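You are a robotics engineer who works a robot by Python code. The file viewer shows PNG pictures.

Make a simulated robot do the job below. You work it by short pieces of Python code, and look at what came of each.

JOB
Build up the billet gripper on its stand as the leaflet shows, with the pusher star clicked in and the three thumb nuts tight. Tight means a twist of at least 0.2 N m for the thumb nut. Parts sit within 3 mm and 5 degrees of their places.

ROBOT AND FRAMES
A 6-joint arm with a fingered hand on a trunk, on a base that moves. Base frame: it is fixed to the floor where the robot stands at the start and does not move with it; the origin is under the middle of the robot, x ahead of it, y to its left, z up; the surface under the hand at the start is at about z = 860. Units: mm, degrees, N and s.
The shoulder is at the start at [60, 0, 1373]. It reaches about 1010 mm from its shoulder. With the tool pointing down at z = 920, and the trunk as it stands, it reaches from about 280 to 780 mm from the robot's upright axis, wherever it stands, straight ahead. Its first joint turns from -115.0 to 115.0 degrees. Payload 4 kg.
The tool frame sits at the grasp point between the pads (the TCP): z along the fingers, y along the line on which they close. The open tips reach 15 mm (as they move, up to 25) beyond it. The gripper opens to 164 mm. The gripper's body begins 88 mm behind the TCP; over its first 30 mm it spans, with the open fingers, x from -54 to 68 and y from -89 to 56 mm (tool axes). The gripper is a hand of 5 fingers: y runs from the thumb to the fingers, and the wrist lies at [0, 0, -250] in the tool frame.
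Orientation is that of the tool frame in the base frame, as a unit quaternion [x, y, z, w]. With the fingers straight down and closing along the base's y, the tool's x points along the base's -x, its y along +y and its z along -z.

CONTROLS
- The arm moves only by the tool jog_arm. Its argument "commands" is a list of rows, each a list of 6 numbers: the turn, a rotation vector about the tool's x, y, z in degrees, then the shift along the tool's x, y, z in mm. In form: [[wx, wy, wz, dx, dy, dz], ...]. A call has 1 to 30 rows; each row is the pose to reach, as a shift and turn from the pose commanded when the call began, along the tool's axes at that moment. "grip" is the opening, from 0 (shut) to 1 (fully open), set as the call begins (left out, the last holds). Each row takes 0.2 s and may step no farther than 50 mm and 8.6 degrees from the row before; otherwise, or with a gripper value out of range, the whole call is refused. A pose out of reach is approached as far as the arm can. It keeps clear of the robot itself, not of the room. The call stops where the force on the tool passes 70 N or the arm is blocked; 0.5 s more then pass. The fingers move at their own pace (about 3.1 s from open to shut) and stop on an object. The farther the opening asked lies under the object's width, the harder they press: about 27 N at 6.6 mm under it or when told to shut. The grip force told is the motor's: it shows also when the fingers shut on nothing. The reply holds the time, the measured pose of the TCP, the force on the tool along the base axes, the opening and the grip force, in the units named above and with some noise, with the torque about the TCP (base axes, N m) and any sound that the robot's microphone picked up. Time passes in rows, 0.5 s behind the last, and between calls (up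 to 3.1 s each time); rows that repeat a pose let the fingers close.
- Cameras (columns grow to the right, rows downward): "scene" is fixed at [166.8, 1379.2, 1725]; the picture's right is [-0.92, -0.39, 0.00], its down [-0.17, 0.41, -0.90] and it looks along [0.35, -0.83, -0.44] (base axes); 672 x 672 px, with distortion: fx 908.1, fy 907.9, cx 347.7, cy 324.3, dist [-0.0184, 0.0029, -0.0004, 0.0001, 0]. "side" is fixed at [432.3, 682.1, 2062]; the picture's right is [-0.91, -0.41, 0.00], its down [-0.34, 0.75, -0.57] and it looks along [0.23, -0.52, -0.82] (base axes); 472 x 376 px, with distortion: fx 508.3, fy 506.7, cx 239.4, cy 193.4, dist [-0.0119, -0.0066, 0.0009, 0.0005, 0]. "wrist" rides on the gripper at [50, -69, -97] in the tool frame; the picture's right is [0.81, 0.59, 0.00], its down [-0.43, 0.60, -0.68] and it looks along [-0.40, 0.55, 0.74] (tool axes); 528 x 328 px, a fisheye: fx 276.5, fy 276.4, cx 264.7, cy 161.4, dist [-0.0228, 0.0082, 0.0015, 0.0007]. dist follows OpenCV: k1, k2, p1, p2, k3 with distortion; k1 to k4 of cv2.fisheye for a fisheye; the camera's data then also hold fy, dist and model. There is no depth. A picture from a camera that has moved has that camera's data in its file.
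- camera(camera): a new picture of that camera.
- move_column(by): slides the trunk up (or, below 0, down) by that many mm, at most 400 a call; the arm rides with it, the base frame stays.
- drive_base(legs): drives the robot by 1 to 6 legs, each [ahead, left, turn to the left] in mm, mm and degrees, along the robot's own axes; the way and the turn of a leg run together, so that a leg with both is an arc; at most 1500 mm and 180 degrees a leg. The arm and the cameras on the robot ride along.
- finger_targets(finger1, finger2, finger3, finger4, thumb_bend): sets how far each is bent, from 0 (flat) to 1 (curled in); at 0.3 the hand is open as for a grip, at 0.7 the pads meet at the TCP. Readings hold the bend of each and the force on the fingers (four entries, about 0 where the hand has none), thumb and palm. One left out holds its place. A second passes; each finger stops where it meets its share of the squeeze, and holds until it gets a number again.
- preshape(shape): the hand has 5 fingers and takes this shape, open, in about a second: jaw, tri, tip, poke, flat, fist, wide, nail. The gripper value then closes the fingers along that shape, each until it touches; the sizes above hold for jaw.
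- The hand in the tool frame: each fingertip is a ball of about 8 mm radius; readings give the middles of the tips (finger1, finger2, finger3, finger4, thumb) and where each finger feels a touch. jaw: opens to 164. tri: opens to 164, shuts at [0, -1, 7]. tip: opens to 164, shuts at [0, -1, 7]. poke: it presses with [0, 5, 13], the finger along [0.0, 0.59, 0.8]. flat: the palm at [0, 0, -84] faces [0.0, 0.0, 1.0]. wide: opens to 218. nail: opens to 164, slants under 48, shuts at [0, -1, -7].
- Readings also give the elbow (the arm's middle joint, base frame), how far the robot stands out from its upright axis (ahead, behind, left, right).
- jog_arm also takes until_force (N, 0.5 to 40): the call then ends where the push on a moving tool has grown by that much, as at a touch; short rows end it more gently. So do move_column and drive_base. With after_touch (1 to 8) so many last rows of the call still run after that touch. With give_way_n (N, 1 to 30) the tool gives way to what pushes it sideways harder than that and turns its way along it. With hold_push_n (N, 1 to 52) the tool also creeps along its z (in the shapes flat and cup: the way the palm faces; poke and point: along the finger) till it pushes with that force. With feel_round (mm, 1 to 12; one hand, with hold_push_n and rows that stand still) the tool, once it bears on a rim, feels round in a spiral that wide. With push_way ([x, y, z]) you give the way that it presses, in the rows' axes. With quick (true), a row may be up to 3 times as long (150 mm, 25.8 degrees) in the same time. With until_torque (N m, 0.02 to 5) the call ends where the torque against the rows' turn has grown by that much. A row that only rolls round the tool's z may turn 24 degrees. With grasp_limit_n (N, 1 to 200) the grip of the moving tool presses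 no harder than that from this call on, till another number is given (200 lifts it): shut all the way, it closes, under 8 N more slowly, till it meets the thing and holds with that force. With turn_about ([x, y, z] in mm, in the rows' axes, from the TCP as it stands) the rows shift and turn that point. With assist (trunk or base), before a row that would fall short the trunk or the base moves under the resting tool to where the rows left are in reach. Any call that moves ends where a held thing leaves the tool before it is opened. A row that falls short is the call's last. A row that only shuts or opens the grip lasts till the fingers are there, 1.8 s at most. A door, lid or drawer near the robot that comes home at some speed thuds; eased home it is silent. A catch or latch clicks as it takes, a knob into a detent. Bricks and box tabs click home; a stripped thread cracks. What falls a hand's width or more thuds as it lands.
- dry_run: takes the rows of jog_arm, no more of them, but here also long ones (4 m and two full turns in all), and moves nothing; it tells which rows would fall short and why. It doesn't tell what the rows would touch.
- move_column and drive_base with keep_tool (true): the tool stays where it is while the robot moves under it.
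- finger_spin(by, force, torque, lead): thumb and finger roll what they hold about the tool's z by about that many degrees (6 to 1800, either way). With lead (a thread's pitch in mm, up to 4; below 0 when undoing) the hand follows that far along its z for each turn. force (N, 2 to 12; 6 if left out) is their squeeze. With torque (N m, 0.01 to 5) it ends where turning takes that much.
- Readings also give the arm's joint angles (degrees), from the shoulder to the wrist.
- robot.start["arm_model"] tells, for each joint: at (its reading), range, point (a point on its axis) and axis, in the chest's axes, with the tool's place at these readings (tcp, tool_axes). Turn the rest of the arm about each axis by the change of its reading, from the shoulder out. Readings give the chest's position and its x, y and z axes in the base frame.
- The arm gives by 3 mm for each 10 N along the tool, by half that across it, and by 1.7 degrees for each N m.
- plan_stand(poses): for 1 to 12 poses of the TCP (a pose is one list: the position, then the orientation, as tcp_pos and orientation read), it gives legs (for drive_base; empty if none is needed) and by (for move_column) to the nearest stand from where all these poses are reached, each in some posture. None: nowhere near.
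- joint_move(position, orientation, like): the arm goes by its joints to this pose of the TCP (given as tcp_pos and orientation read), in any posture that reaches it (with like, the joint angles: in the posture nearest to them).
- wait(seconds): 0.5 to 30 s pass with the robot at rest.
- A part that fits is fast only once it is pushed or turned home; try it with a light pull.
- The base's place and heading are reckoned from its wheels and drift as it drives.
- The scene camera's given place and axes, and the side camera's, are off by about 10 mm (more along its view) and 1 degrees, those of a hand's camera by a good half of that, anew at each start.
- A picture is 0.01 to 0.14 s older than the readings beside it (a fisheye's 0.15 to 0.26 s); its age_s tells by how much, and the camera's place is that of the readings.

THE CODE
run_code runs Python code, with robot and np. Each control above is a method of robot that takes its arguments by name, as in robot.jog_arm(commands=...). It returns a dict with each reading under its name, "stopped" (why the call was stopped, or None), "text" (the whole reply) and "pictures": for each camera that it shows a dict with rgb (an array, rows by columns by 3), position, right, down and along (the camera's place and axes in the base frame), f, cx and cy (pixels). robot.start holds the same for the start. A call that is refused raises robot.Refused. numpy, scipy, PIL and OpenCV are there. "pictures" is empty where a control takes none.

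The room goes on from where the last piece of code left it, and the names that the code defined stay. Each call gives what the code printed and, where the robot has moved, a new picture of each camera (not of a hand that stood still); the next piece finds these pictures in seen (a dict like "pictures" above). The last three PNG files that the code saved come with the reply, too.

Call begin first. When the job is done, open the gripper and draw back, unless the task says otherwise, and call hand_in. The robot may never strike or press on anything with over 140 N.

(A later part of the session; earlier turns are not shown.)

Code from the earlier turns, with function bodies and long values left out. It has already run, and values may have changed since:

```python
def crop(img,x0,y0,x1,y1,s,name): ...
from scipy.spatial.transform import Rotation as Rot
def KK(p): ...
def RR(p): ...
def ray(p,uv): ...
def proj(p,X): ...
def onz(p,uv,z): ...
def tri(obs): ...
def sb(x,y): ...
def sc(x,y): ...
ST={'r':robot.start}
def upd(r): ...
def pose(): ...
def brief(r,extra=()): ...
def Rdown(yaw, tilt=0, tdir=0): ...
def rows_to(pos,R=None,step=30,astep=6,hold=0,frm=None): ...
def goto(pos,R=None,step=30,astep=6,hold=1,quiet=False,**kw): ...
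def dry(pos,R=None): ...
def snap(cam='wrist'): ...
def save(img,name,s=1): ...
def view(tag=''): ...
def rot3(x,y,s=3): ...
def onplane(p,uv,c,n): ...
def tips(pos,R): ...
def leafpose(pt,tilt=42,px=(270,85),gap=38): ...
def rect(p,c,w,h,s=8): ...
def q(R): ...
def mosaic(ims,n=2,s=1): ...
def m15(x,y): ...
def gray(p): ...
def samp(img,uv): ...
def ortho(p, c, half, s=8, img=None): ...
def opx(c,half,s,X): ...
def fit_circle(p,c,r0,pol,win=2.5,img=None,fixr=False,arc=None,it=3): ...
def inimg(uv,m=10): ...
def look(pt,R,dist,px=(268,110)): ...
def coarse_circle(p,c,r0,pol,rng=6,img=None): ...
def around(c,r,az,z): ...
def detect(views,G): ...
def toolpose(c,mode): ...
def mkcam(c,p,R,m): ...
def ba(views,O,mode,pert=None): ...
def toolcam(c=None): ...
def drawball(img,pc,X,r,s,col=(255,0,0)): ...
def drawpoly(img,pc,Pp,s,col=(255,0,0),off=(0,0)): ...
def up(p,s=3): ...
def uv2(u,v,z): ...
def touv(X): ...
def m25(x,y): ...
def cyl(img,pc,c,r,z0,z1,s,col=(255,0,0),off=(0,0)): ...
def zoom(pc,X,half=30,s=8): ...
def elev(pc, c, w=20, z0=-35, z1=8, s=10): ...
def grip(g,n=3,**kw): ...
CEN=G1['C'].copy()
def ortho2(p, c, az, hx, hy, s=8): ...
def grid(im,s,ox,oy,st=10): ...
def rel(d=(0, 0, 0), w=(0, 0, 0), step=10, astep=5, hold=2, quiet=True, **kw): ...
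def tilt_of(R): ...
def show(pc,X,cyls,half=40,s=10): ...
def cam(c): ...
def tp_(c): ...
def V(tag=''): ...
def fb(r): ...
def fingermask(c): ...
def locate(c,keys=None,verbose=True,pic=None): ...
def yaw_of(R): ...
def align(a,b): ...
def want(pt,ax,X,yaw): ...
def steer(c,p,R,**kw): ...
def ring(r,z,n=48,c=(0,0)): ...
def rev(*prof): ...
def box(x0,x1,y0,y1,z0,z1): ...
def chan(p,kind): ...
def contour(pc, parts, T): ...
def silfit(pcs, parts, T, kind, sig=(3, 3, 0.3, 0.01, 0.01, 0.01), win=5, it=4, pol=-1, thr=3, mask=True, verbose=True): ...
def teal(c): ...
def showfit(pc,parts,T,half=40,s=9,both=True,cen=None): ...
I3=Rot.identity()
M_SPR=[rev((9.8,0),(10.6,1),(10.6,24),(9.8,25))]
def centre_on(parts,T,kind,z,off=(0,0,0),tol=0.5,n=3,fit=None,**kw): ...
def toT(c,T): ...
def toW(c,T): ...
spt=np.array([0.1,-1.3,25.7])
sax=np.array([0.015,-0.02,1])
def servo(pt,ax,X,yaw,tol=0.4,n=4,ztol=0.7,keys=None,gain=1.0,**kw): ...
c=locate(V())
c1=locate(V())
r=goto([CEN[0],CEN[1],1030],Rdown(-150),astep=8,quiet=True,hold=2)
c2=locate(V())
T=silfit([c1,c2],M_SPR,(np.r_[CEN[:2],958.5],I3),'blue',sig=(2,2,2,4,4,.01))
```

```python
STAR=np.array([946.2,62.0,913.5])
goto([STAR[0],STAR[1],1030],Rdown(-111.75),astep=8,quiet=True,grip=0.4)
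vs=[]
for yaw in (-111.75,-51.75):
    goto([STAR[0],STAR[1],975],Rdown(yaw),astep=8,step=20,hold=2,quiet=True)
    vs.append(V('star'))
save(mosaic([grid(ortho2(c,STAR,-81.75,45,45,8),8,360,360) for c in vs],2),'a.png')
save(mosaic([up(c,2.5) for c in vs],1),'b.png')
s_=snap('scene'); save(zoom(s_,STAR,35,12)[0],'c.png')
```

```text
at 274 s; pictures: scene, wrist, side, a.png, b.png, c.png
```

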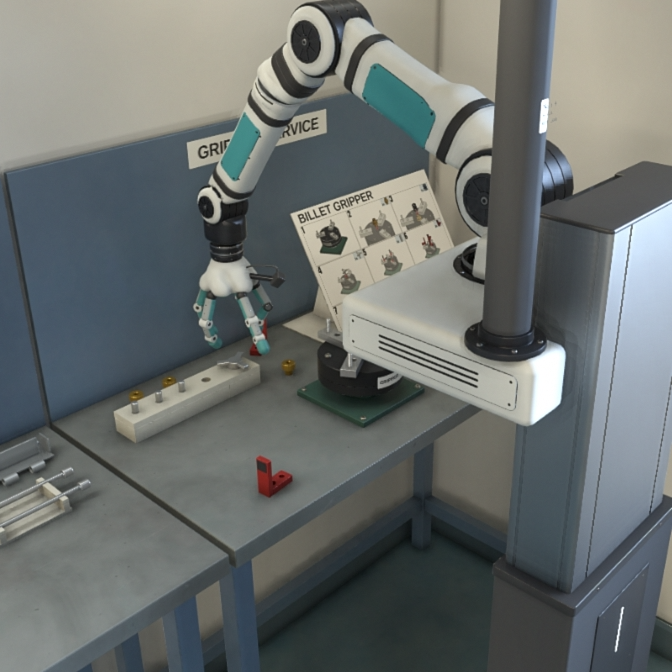

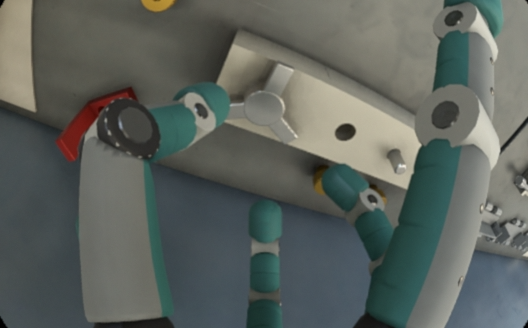

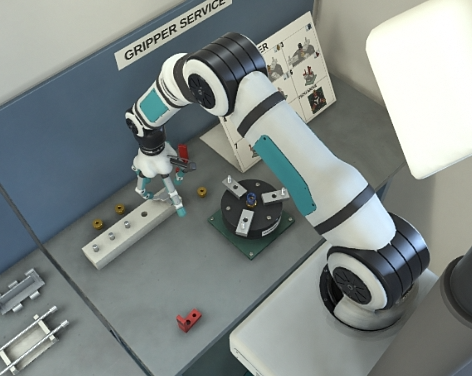

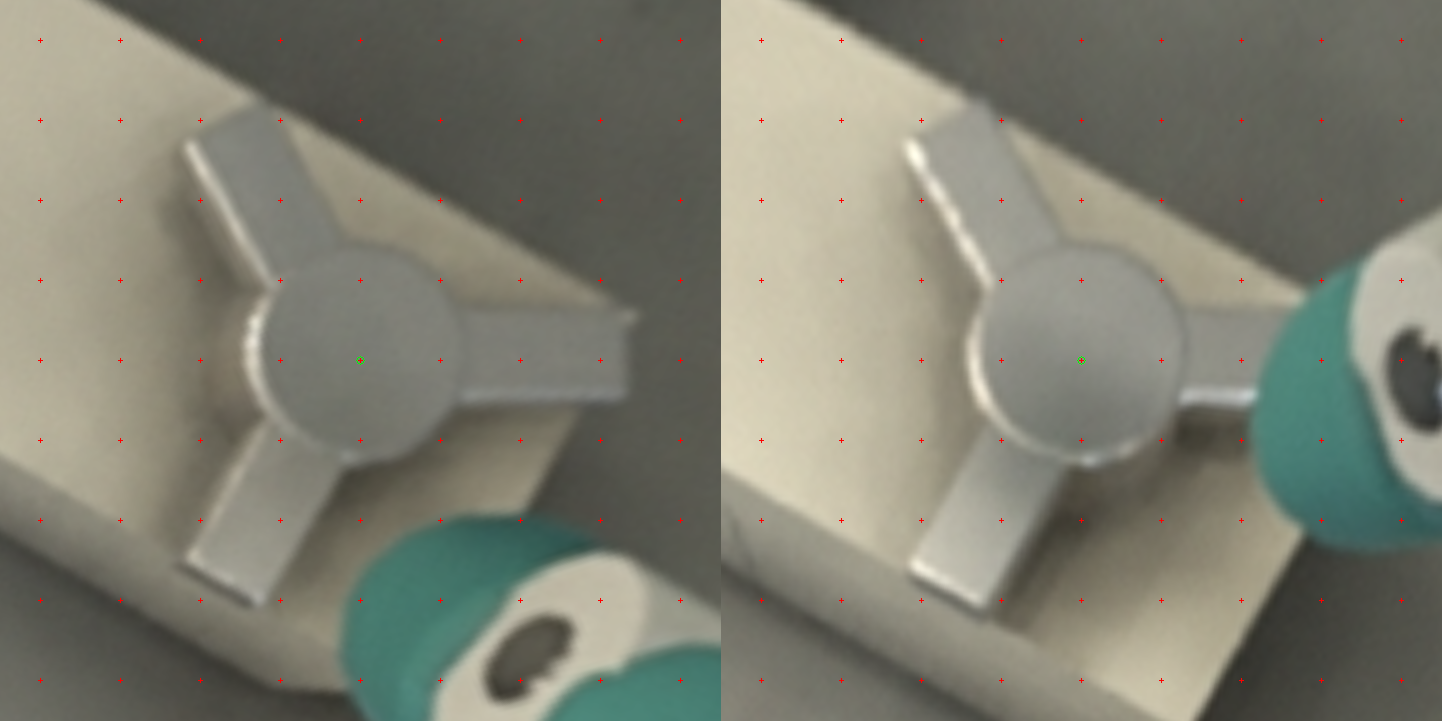

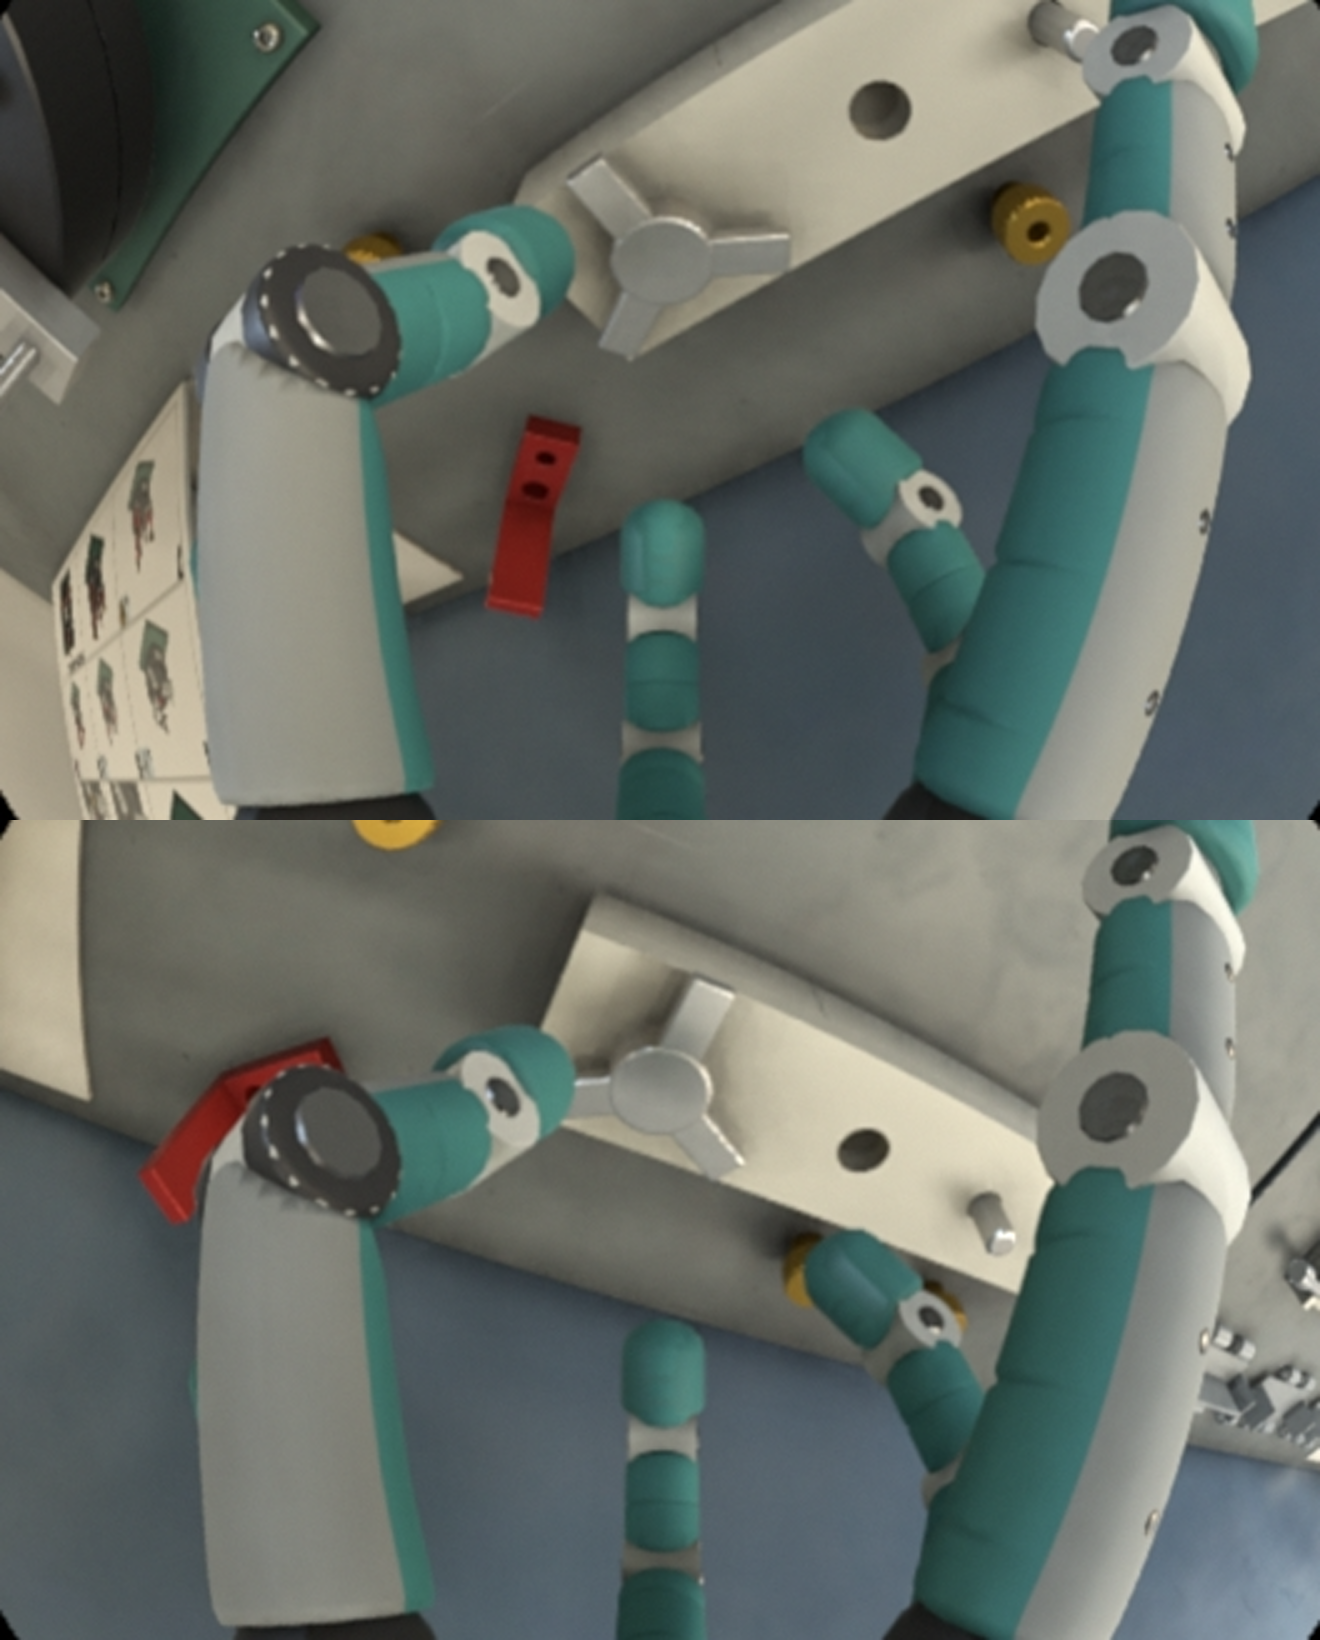

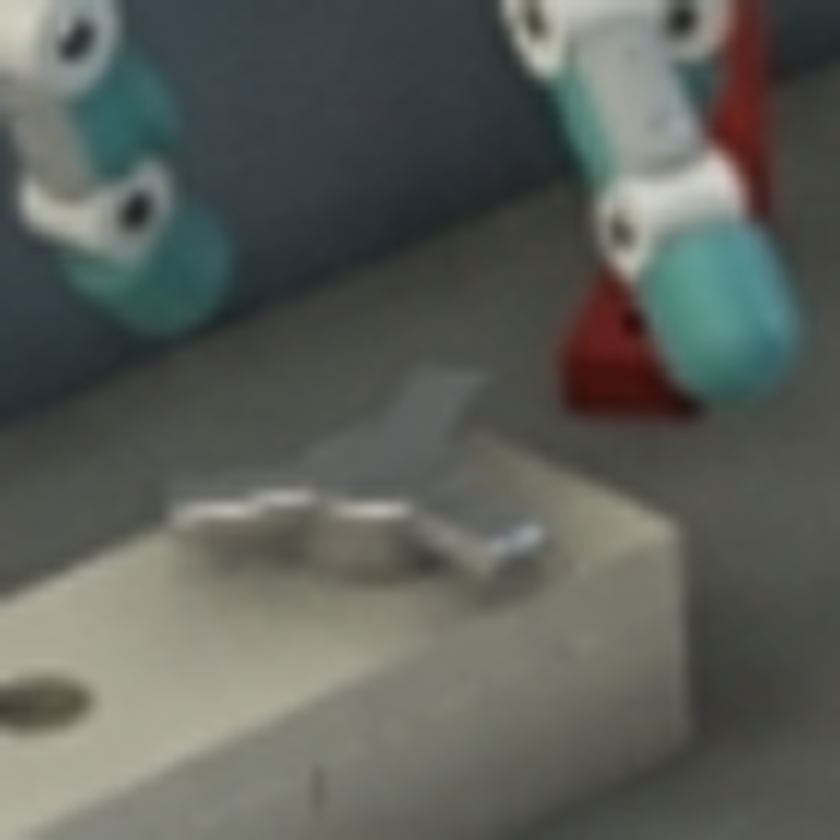

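```python
def rotz(P_,a): return Rot.from_euler('z',a,degrees=True).apply(P_)
# model origin: top of hub; arms at 0,120,240
M_STAR=[rev((13,0),(14,-1),(14,-13))]+[rotz(box(10,34,-6,6,-6,0),a) for a in (0,120,240)]
TS=(np.array([946.8,62.1,913.5]),Rot.from_euler('z',38.25,degrees=True))
def fitstar(c,T):
    x,r_,e=fit_circle(c,T[0],13.4,0,win=1.5); return (x,T[1])
for c in vs: print(fitstar(c,TS)[0])
r=goto([946.8,62.1,935],Rdown(-51.75),step=10,hold=2,grip=0.32,quiet=True)
c=V(); print(c['P'],yaw_of(c['RT']),tilt_of(c['RT']),fitstar(c,TS)[0])
r=rel([946.8,62.1,916]-c['P'],step=3,until_force=3)
c=V(); print(c['P'],yaw_of(c['RT']),tilt_of(c['RT']),fitstar(c,TS)[0])
save(showfit(c,M_STAR,TS,75,5.4),'a.png')
```

```text
[946.45  62.52 913.5 ]
[947.2  62.3 913.5]
[945.58  60.89 935.37] -51.83246715353115 [-0.14 -0.08 -0.  ] [945.79  62.31 913.5 ]
[948.34  61.71 915.57] -51.86767873361884 [-0.15  0.03  0.  ] [947.5   61.45 913.5 ]
at 278 s; pictures: scene, wrist, side, a.png
```

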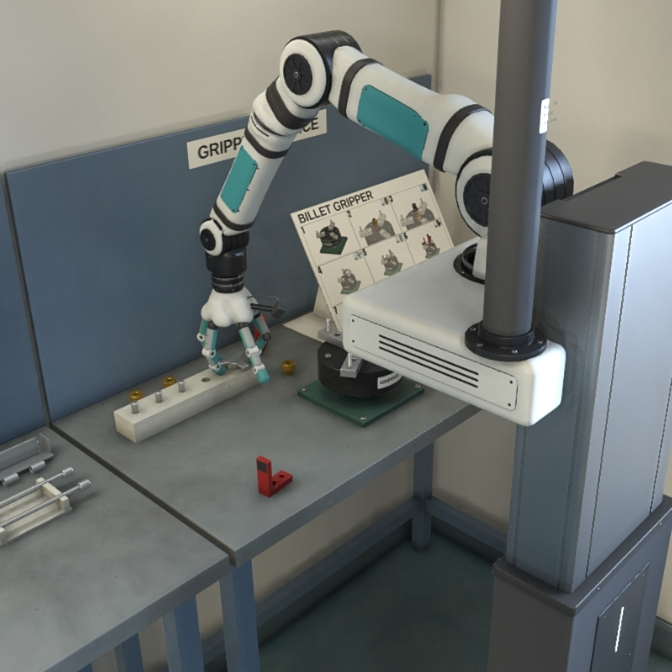

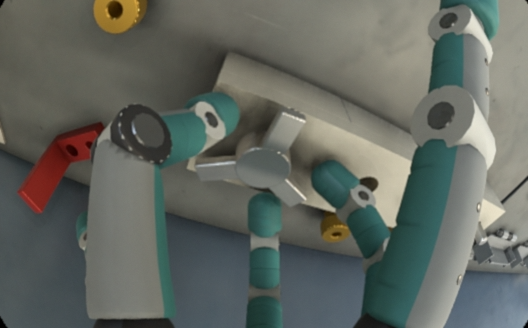

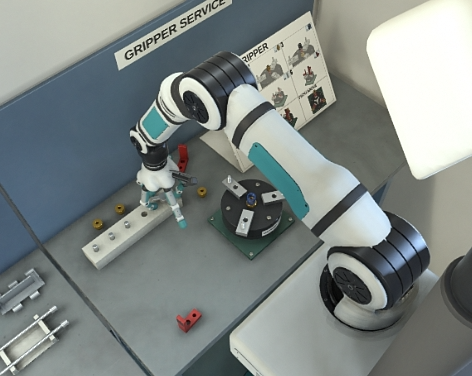

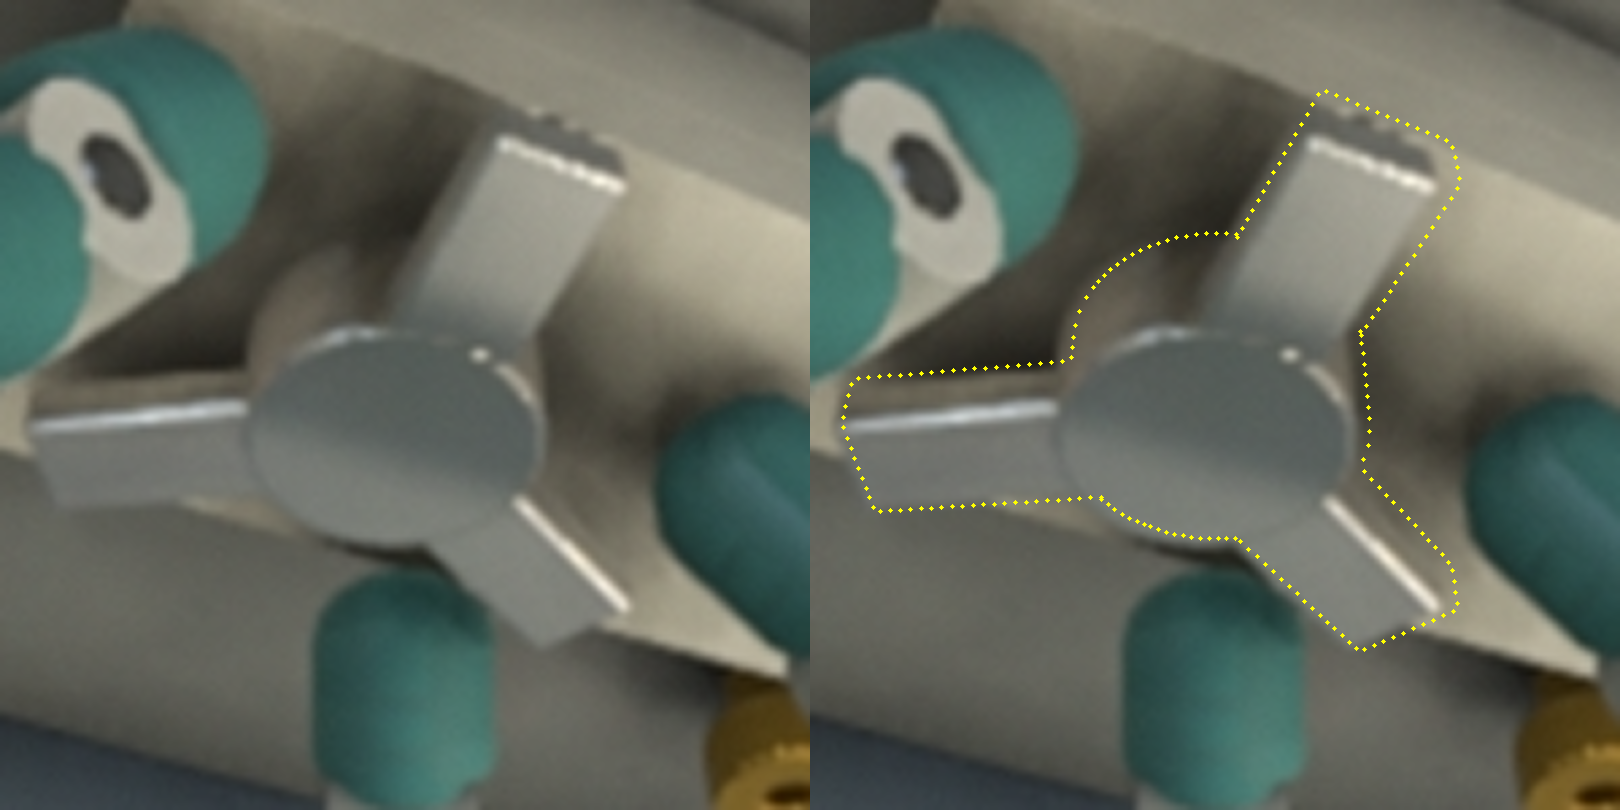

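```python
M_STAR=[rev((12.7,0),(13.7,-1),(13.7,-12.5))]+[rotz(box(10,33.5,-5.5,5.5,-5,0),a) for a in (0,120,240)]
TS=(np.array([947.5,61.45,913.5]),TS[1]); THS=toT(c,TS); print(THS[0])
r=grip(0,n=10,grasp_limit_n=12); fb(r)
c0=V(); ims=[showfit(toolcam(c0),M_STAR,THS,70,4,False)]
for i in range(2):
    r=rel([0,0,4],step=2,until_force=8); fb(r); ims.append(showfit(toolcam(V()),M_STAR,THS,70,4,False))
    if r['stopped']: break
save(mosaic(ims,3),'a.png')
```

```text
[ 0.31 -0.82  2.06]
   w 25.1 ff [0.0, 6.8, 4.7, 0.0, 9.2, 0.1] tips [[12.0, 16.9, 5.6], [-11.3, 16.6, 6.2], [-0.7, -18.8, 6.5]] ['mean force: [-0.22, -0.28, 2.01]', 'touch: [-, [8.5, 12.7, 6.9], [-7.5, 13.6, 5.9], -, [1.1, -13.7, 6.0]]'] None
   w 25.6 ff [0.0, 4.9, 4.0, 0.1, 7.0, 0.0] tips [[13.4, 16.1, 4.8], [-11.3, 16.6, 6.2], [-0.7, -18.8, 6.5]] ['mean force: [-0.97, -0.14, -0.98]', 'touch: [-, [8.2, 12.6, 6.1], [-7.0, 13.0, 5.9], -, [1.6, -13.3, 6.1]]'] None
   w 25.6 ff [0.0, 5.7, 4.2, 0.0, 6.7, 0.0] tips [[13.4, 16.1, 4.8], [-11.4, 16.9, 5.7], [-0.7, -18.8, 6.5]] ['mean force: [-1.4, 0.0, -0.47]', 'touch: [-, [8.6, 12.6, 5.5], [-7.0, 14.6, 5.7], -, [1.5, -13.0, 7.0]]'] None
at 283 s; pictures: scene, wrist, side, a.png
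```

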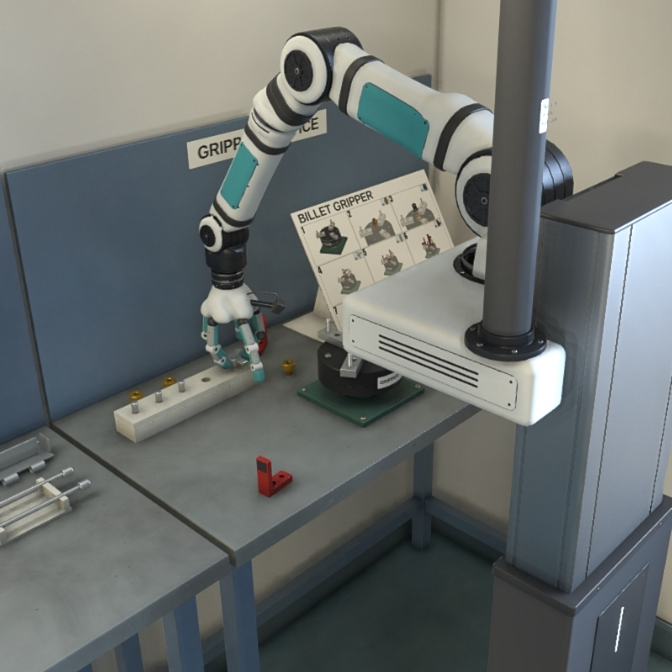

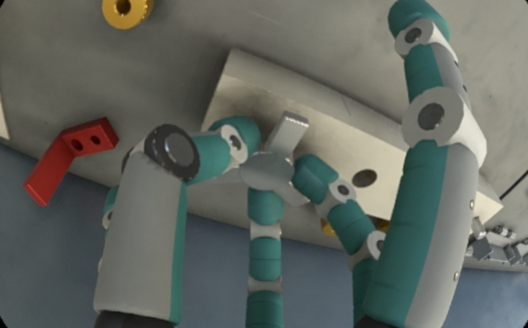

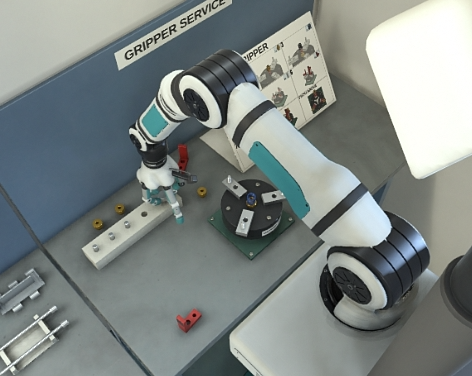

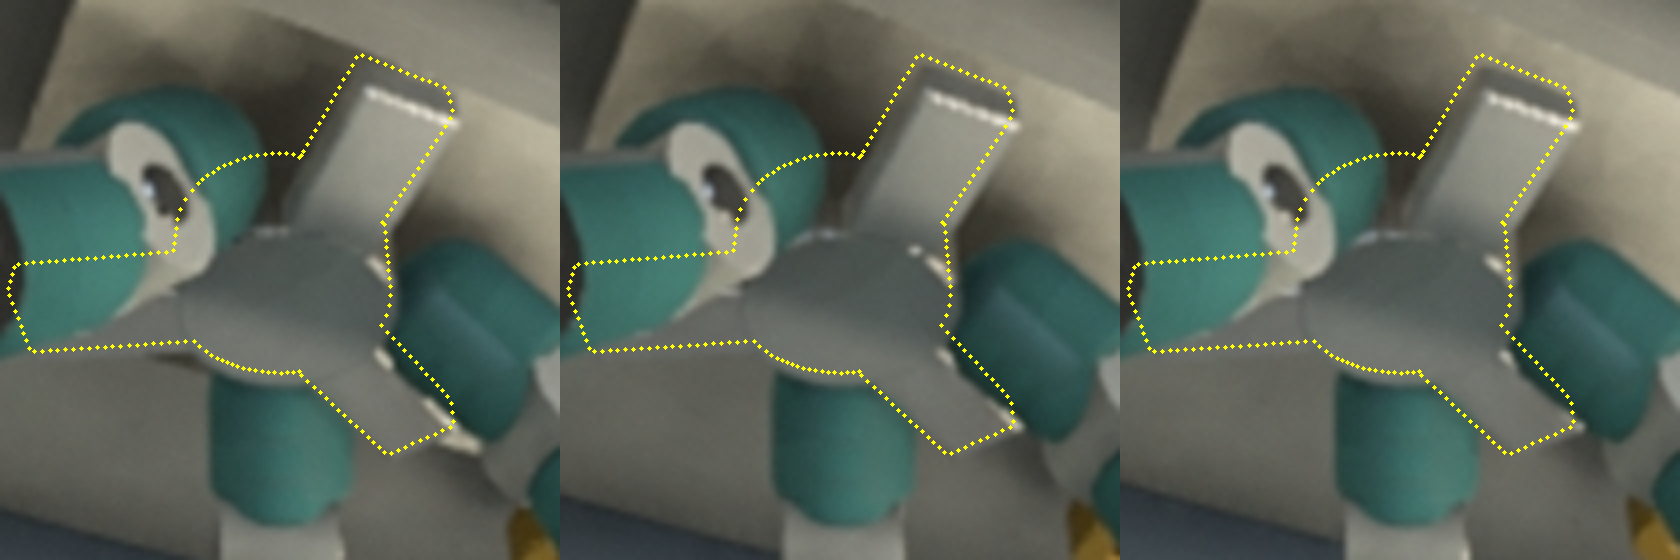

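```python
ims=[]
for i in range(5):
    F=np.array(ST['r'].get('mean force',ST['r']['force']))
    r=rel([np.clip(F[0]*0.3,-.5,.5),np.clip(F[1]*0.3,-.5,.5),7],step=2,until_force=8); fb(r); c=V(); ims.append(showfit(toolcam(c),M_STAR,THS,70,3.5,False))
    if r['stopped']: break
print(c['P'])
save(mosaic(ims,3),'a.png'); s_=snap('scene'); save(zoom(s_,c['P']-[0,0,20],45,9)[0],'c.png')
```

```text
w 25.6 ff [0.1, 5.5, 4.6, 0.0, 6.6, 0.0] tips [[13.4, 16.1, 4.8], [-11.4, 16.9, 5.7], [-0.7, -18.8, 6.5]] ['mean force: [-0.11, -0.43, -0.9]', 'touch: [-, [7.6, 13.1, 5.8], [-6.7, 14.7, 5.9], -, [2.0, -12.7, 5.3]]'] None
   w 25.5 ff [0.0, 7.4, 6.2, 0.0, 8.7, 0.0] tips [[13.4, 16.1, 4.8], [-10.3, 16.6, 6.1], [0.1, -18.4, 5.5]] ['mean force: [-0.39, -0.38, -0.62]', 'touch: [-, [8.8, 12.5, 5.9], [-7.4, 14.0, 5.4], -, [1.4, -13.1, 6.2]]'] None
   w 25.6 ff [0.0, 8.1, 6.7, 0.1, 9.1, 0.1] tips [[13.4, 16.1, 4.8], [-10.3, 16.6, 6.1], [0.1, -18.4, 5.5]] ['mean force: [-0.19, -0.05, -0.79]', 'touch: [-, [9.2, 13.3, 6.4], [-6.4, 13.8, 6.4], -, [1.8, -13.0, 5.8]]'] None
   w 25.8 ff [0.1, 8.4, 7.5, 0.0, 9.4, 0.0] tips [[12.1, 16.2, 7.0], [-12.5, 16.1, 5.7], [0.5, -19.0, 6.3]] ['mean force: [-0.38, 0.28, -0.34]', 'touch: [-, [8.5, 12.5, 5.9], [-7.1, 14.4, 5.7], -, [0.3, -12.9, 6.1]]'] None
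   w 25.8 ff [0.1, 8.6, 7.6, 0.0, 9.4, 0.0] tips [[12.1, 16.2, 7.0], [-12.5, 16.1, 5.7], [0.5, -19.0, 6.3]] ['mean force: [0.22, -0.39, -0.57]', 'touch: [-, [7.5, 12.3, 5.6], [-6.6, 13.4, 5.3], -, [1.6, -13.1, 6.0]]'] None
[947.13  62.17 957.67]
at 290 s; pictures: scene, wrist, side, a.png, c.png
```

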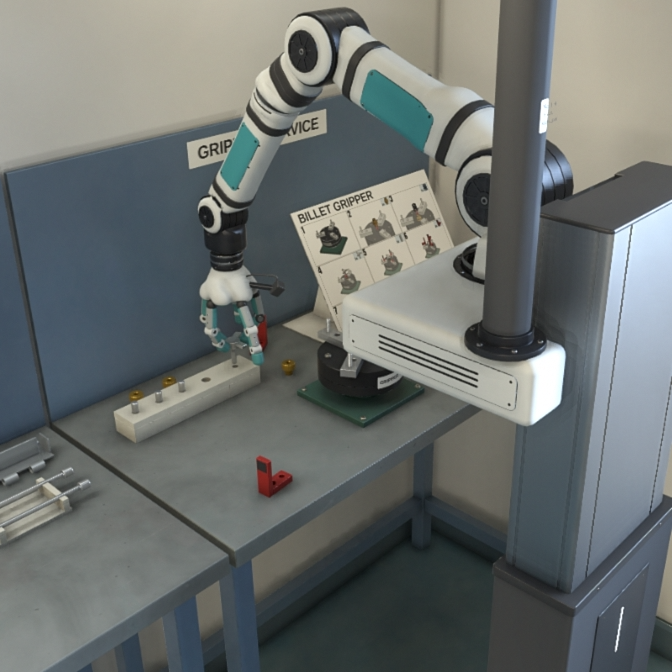

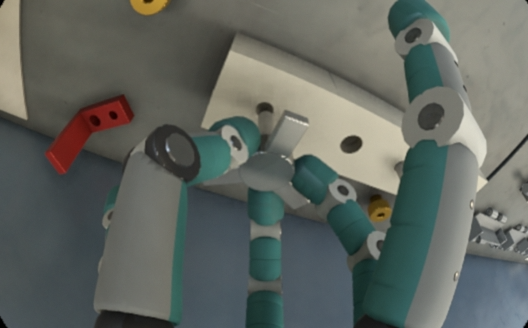

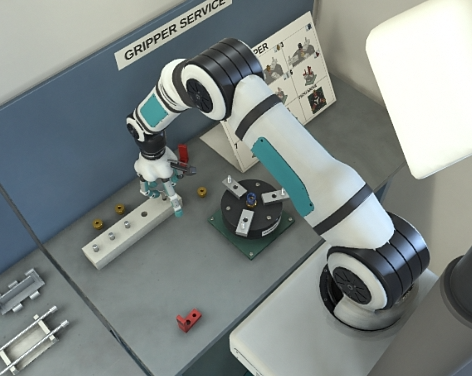

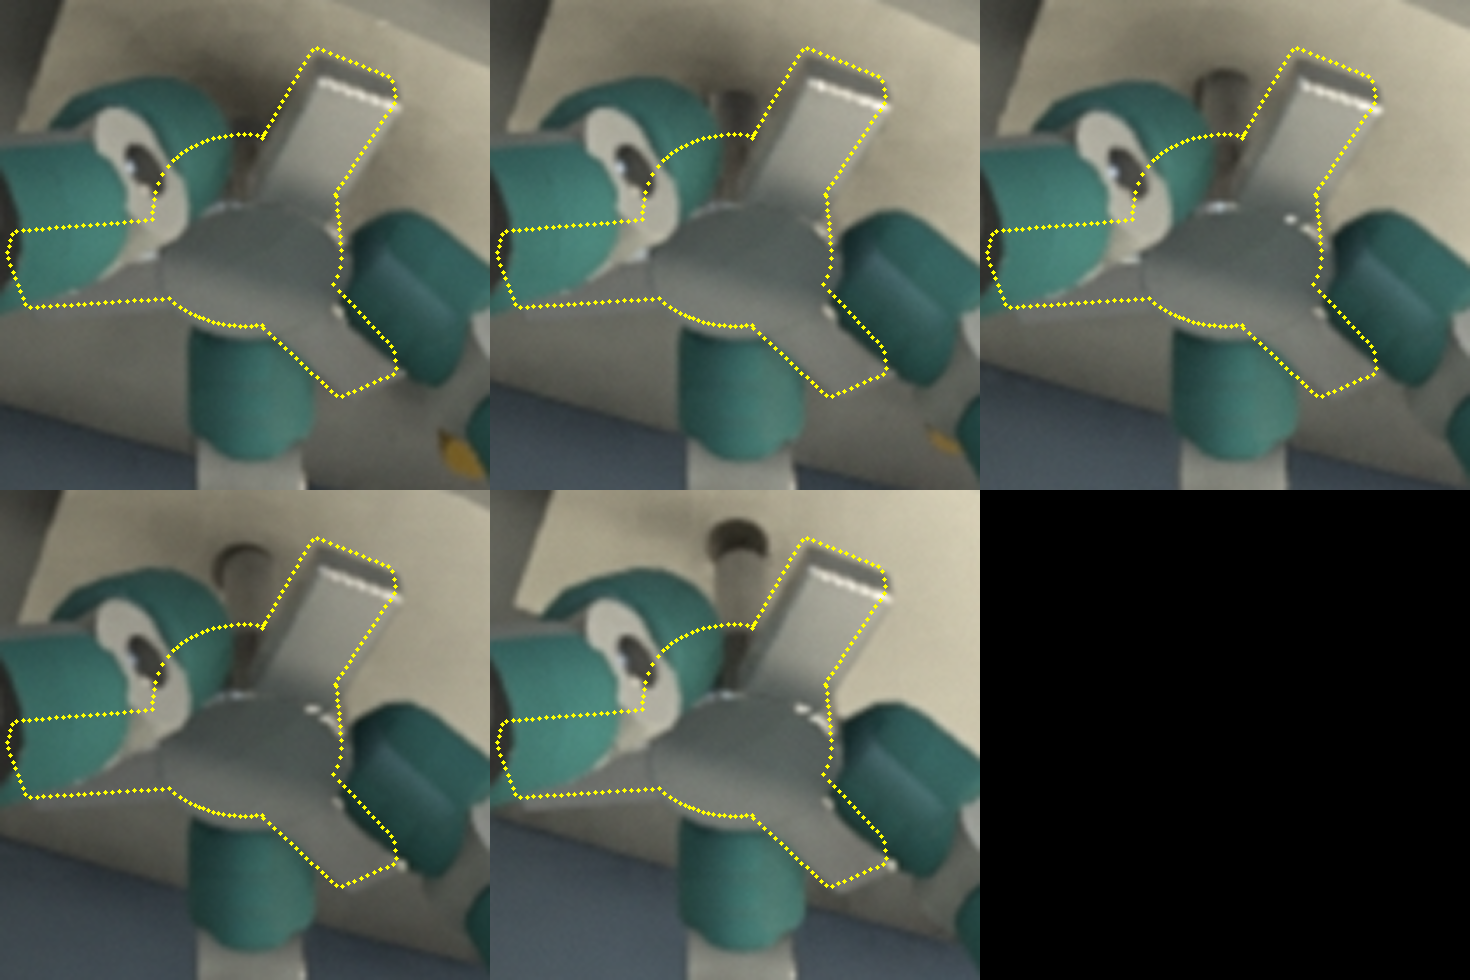

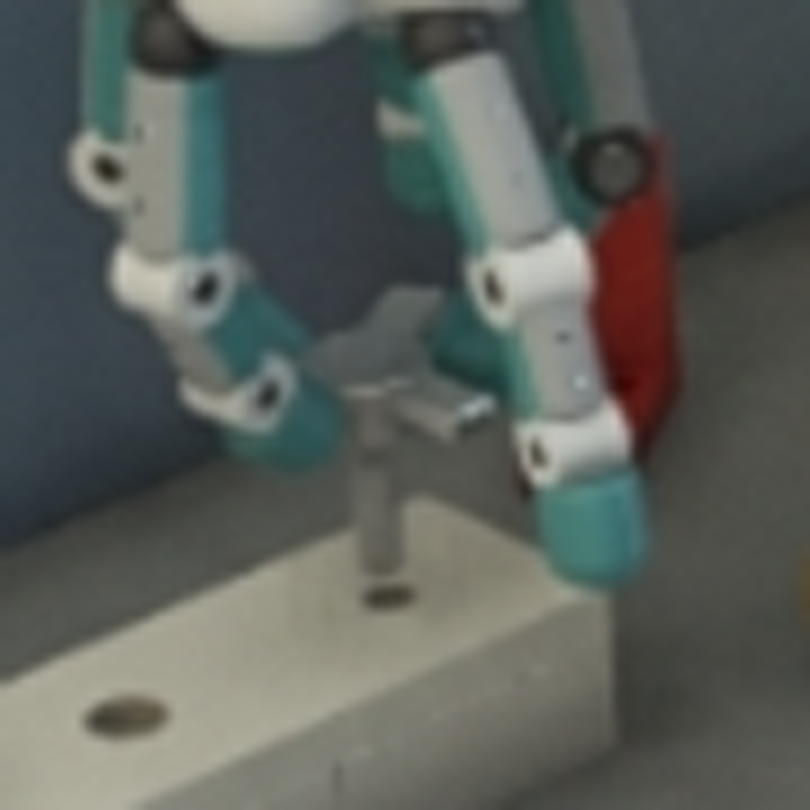

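```python
cR=c
r=rel([0,0,105],step=15); fb(r)
r=goto([CEN[0],CEN[1],1060],Rdown(-51.75),step=20,hold=2); fb(r)
c=locate(V(),pic='c.png')
M_STAR=[rev((12.7,0),(13.7,-1),(13.7,-12.5))]+[rotz(box(10,33.5,-5.5,5.5,-5,0),a) for a in (0,120,240)]+[rev((5,-12),(5,-47.5),(4,-48.5))]
TH=(np.array([0.5,1.15,2.0]),THS[1])
save(np.vstack([showfit(toolcam(x),M_STAR,TH,62,6.5,cen=[0,0,14]) for x in (cR,c)]),'a.png')
```

```text
w 25.1 ff [0.1, 6.8, 5.4, 0.0, 5.9, 0.0] tips [[12.1, 16.2, 7.0], [-11.6, 17.0, 4.8], [0.5, -19.0, 6.3]] ['mean force: [-0.52, 0.32, -0.59]', 'touch: [-, [8.2, 12.7, 6.6], [-7.0, 13.6, 5.4], -, [-0.3, -12.6, 6.6]]'] None
t=294.9 pos=[710.8, 10.1, 1060.5] q=[0.437, 0.899, 0.001, -0.001] F=[0.0, 0.2, -1.1] T=[-0.01, -0.01, 0.03] w=25.6 ff=8.4 stop=None mean force: [-0.57, -0.11, -0.45] | touch: [-, [8.1, 12.6, 5.8], [-6.4, 13.8, 5.9], -, [-0.2, -12.9, 5.9]] | joints allow a turn about the tool's z of: [250.0, -90.0]
   w 25.6 ff [0.1, 6.5, 4.9, 0.0, 6.1, 0.0] tips [[12.1, 16.2, 7.0], [-11.6, 17.0, 4.8], [0.5, -19.0, 6.3]] ['mean force: [-0.57, -0.11, -0.45]', 'touch: [-, [8.1, 12.6, 5.8], [-6.4, 13.8, 5.9], -, [-0.2, -12.9, 5.9]]'] None
loc ['HB', 'HC', 'SB'] corr [-0.44  0.   -0.02  0.01  0.02 -0.05] res 0.04 P [ 710.67   10.02 1060.53] tilt [-0.14 -0.11] yaw -51.89
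at 295 s; pictures: scene, wrist, side, c.png, a.png
```

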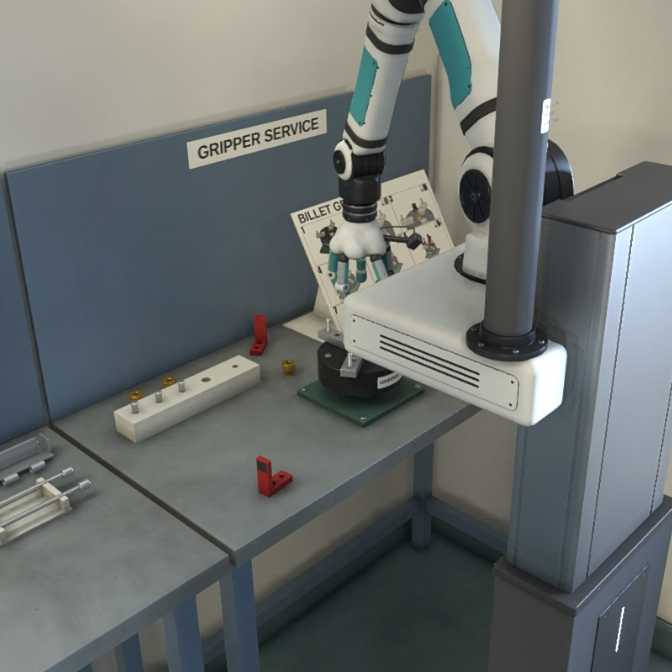

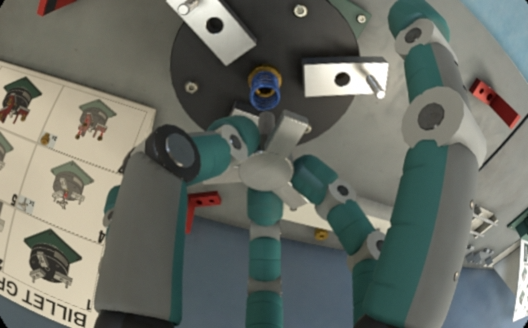

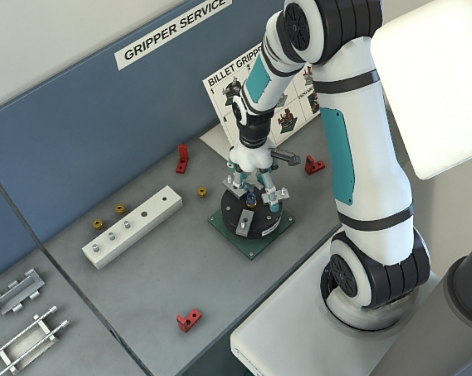

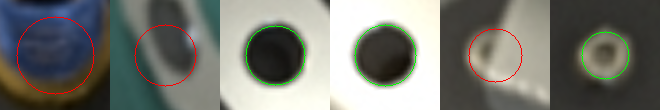

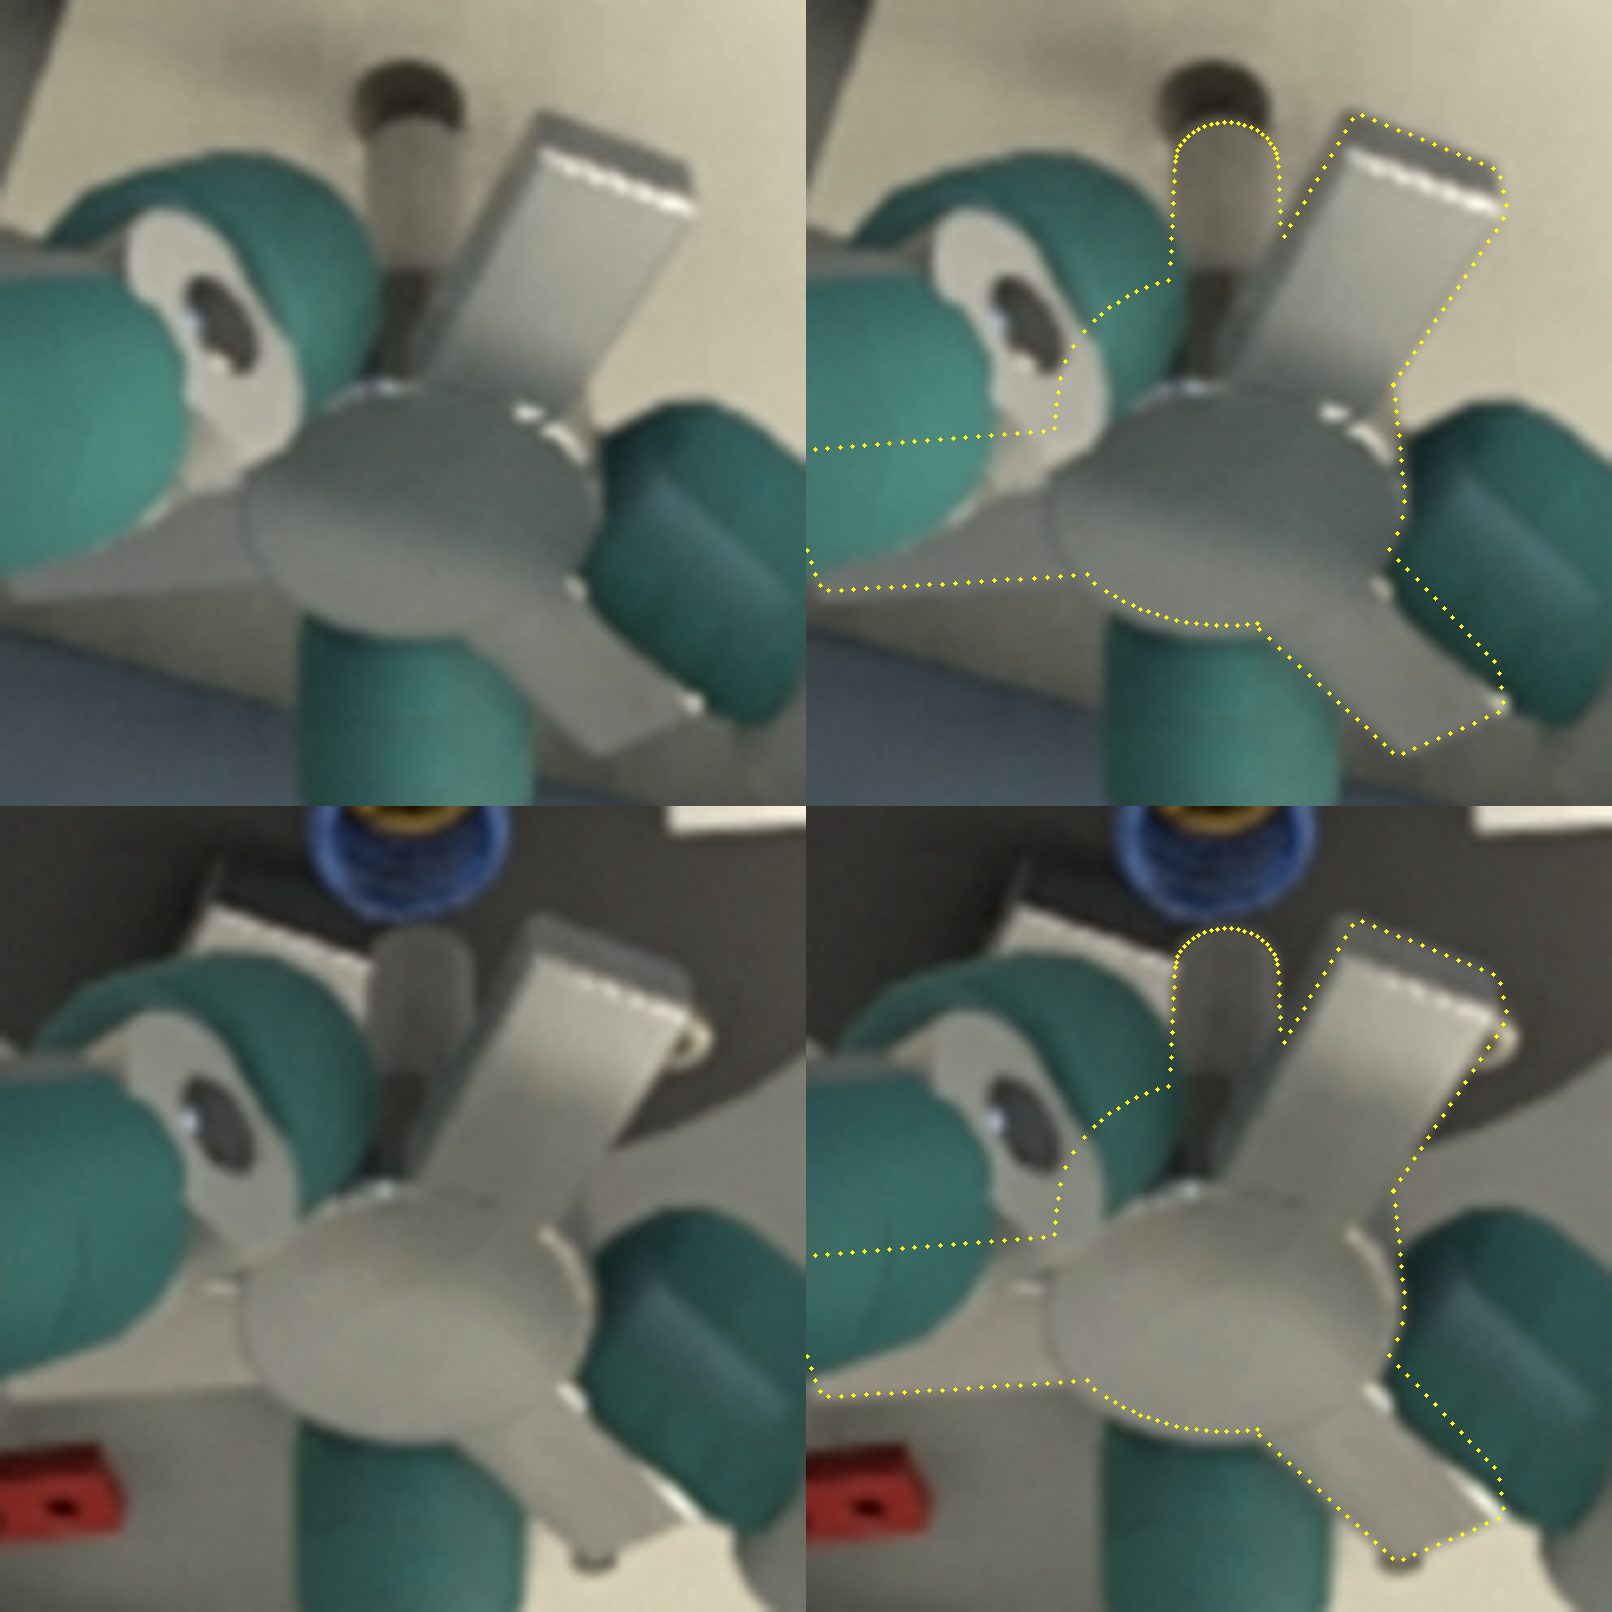

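```python
tpt=np.array([0.4,1.1,50.5]); tax=np.array([0,0,1.])
KS=['HA','HB','HC','SA','SB','SC']
c=servo(tpt,tax,np.r_[CEN[:2],988.0],-51.75,tol=0.8,ztol=1.5,keys=KS)
a=showfit(toolcam(c),M_STAR,TH,50,8,cen=[0,0,35])
c=servo(tpt,tax,np.r_[CEN[:2],972.5],-51.75,tol=0.35,ztol=1,keys=KS); fb(ST['r'])
b=showfit(toolcam(c),M_STAR,TH,50,8,cen=[0,0,35])
save(np.vstack([a,b]),'a.png')
```

```text
tip err [ 0.07  1.09 22.28] rot [-0.17 -0.05  0.13]
  tip err [-0.4   0.54  0.15] rot [-0.04 -0.08  0.17]
  tip err [-0.42  0.54 15.71] rot [-0.05 -0.07  0.16]
  tip err [ 0.36 -1.21  0.47] rot [-0.11 -0.03  0.16]
  tip err [-0.21  0.3  -0.54] rot [-0.1  -0.08  0.11]
  tip err [-0.31  0.34  0.8 ] rot [-0.09 -0.09  0.15]
  tip err [-0.32 -0.2  -1.01] rot [-0.14 -0.09  0.15]
   w 25.9 ff [0.0, 8.9, 6.6, 0.0, 8.7, 0.1] tips [[12.1, 16.2, 7.0], [-11.6, 17.0, 4.8], [0.0, -18.1, 6.2]] ['mean force: [0.19, 0.16, -0.61]', 'touch: [-, [8.2, 13.0, 5.8], [-7.3, 14.2, 5.8], -, [-0.5, -12.6, 6.7]]'] None
at 301 s; pictures: scene, wrist, side, a.png
```

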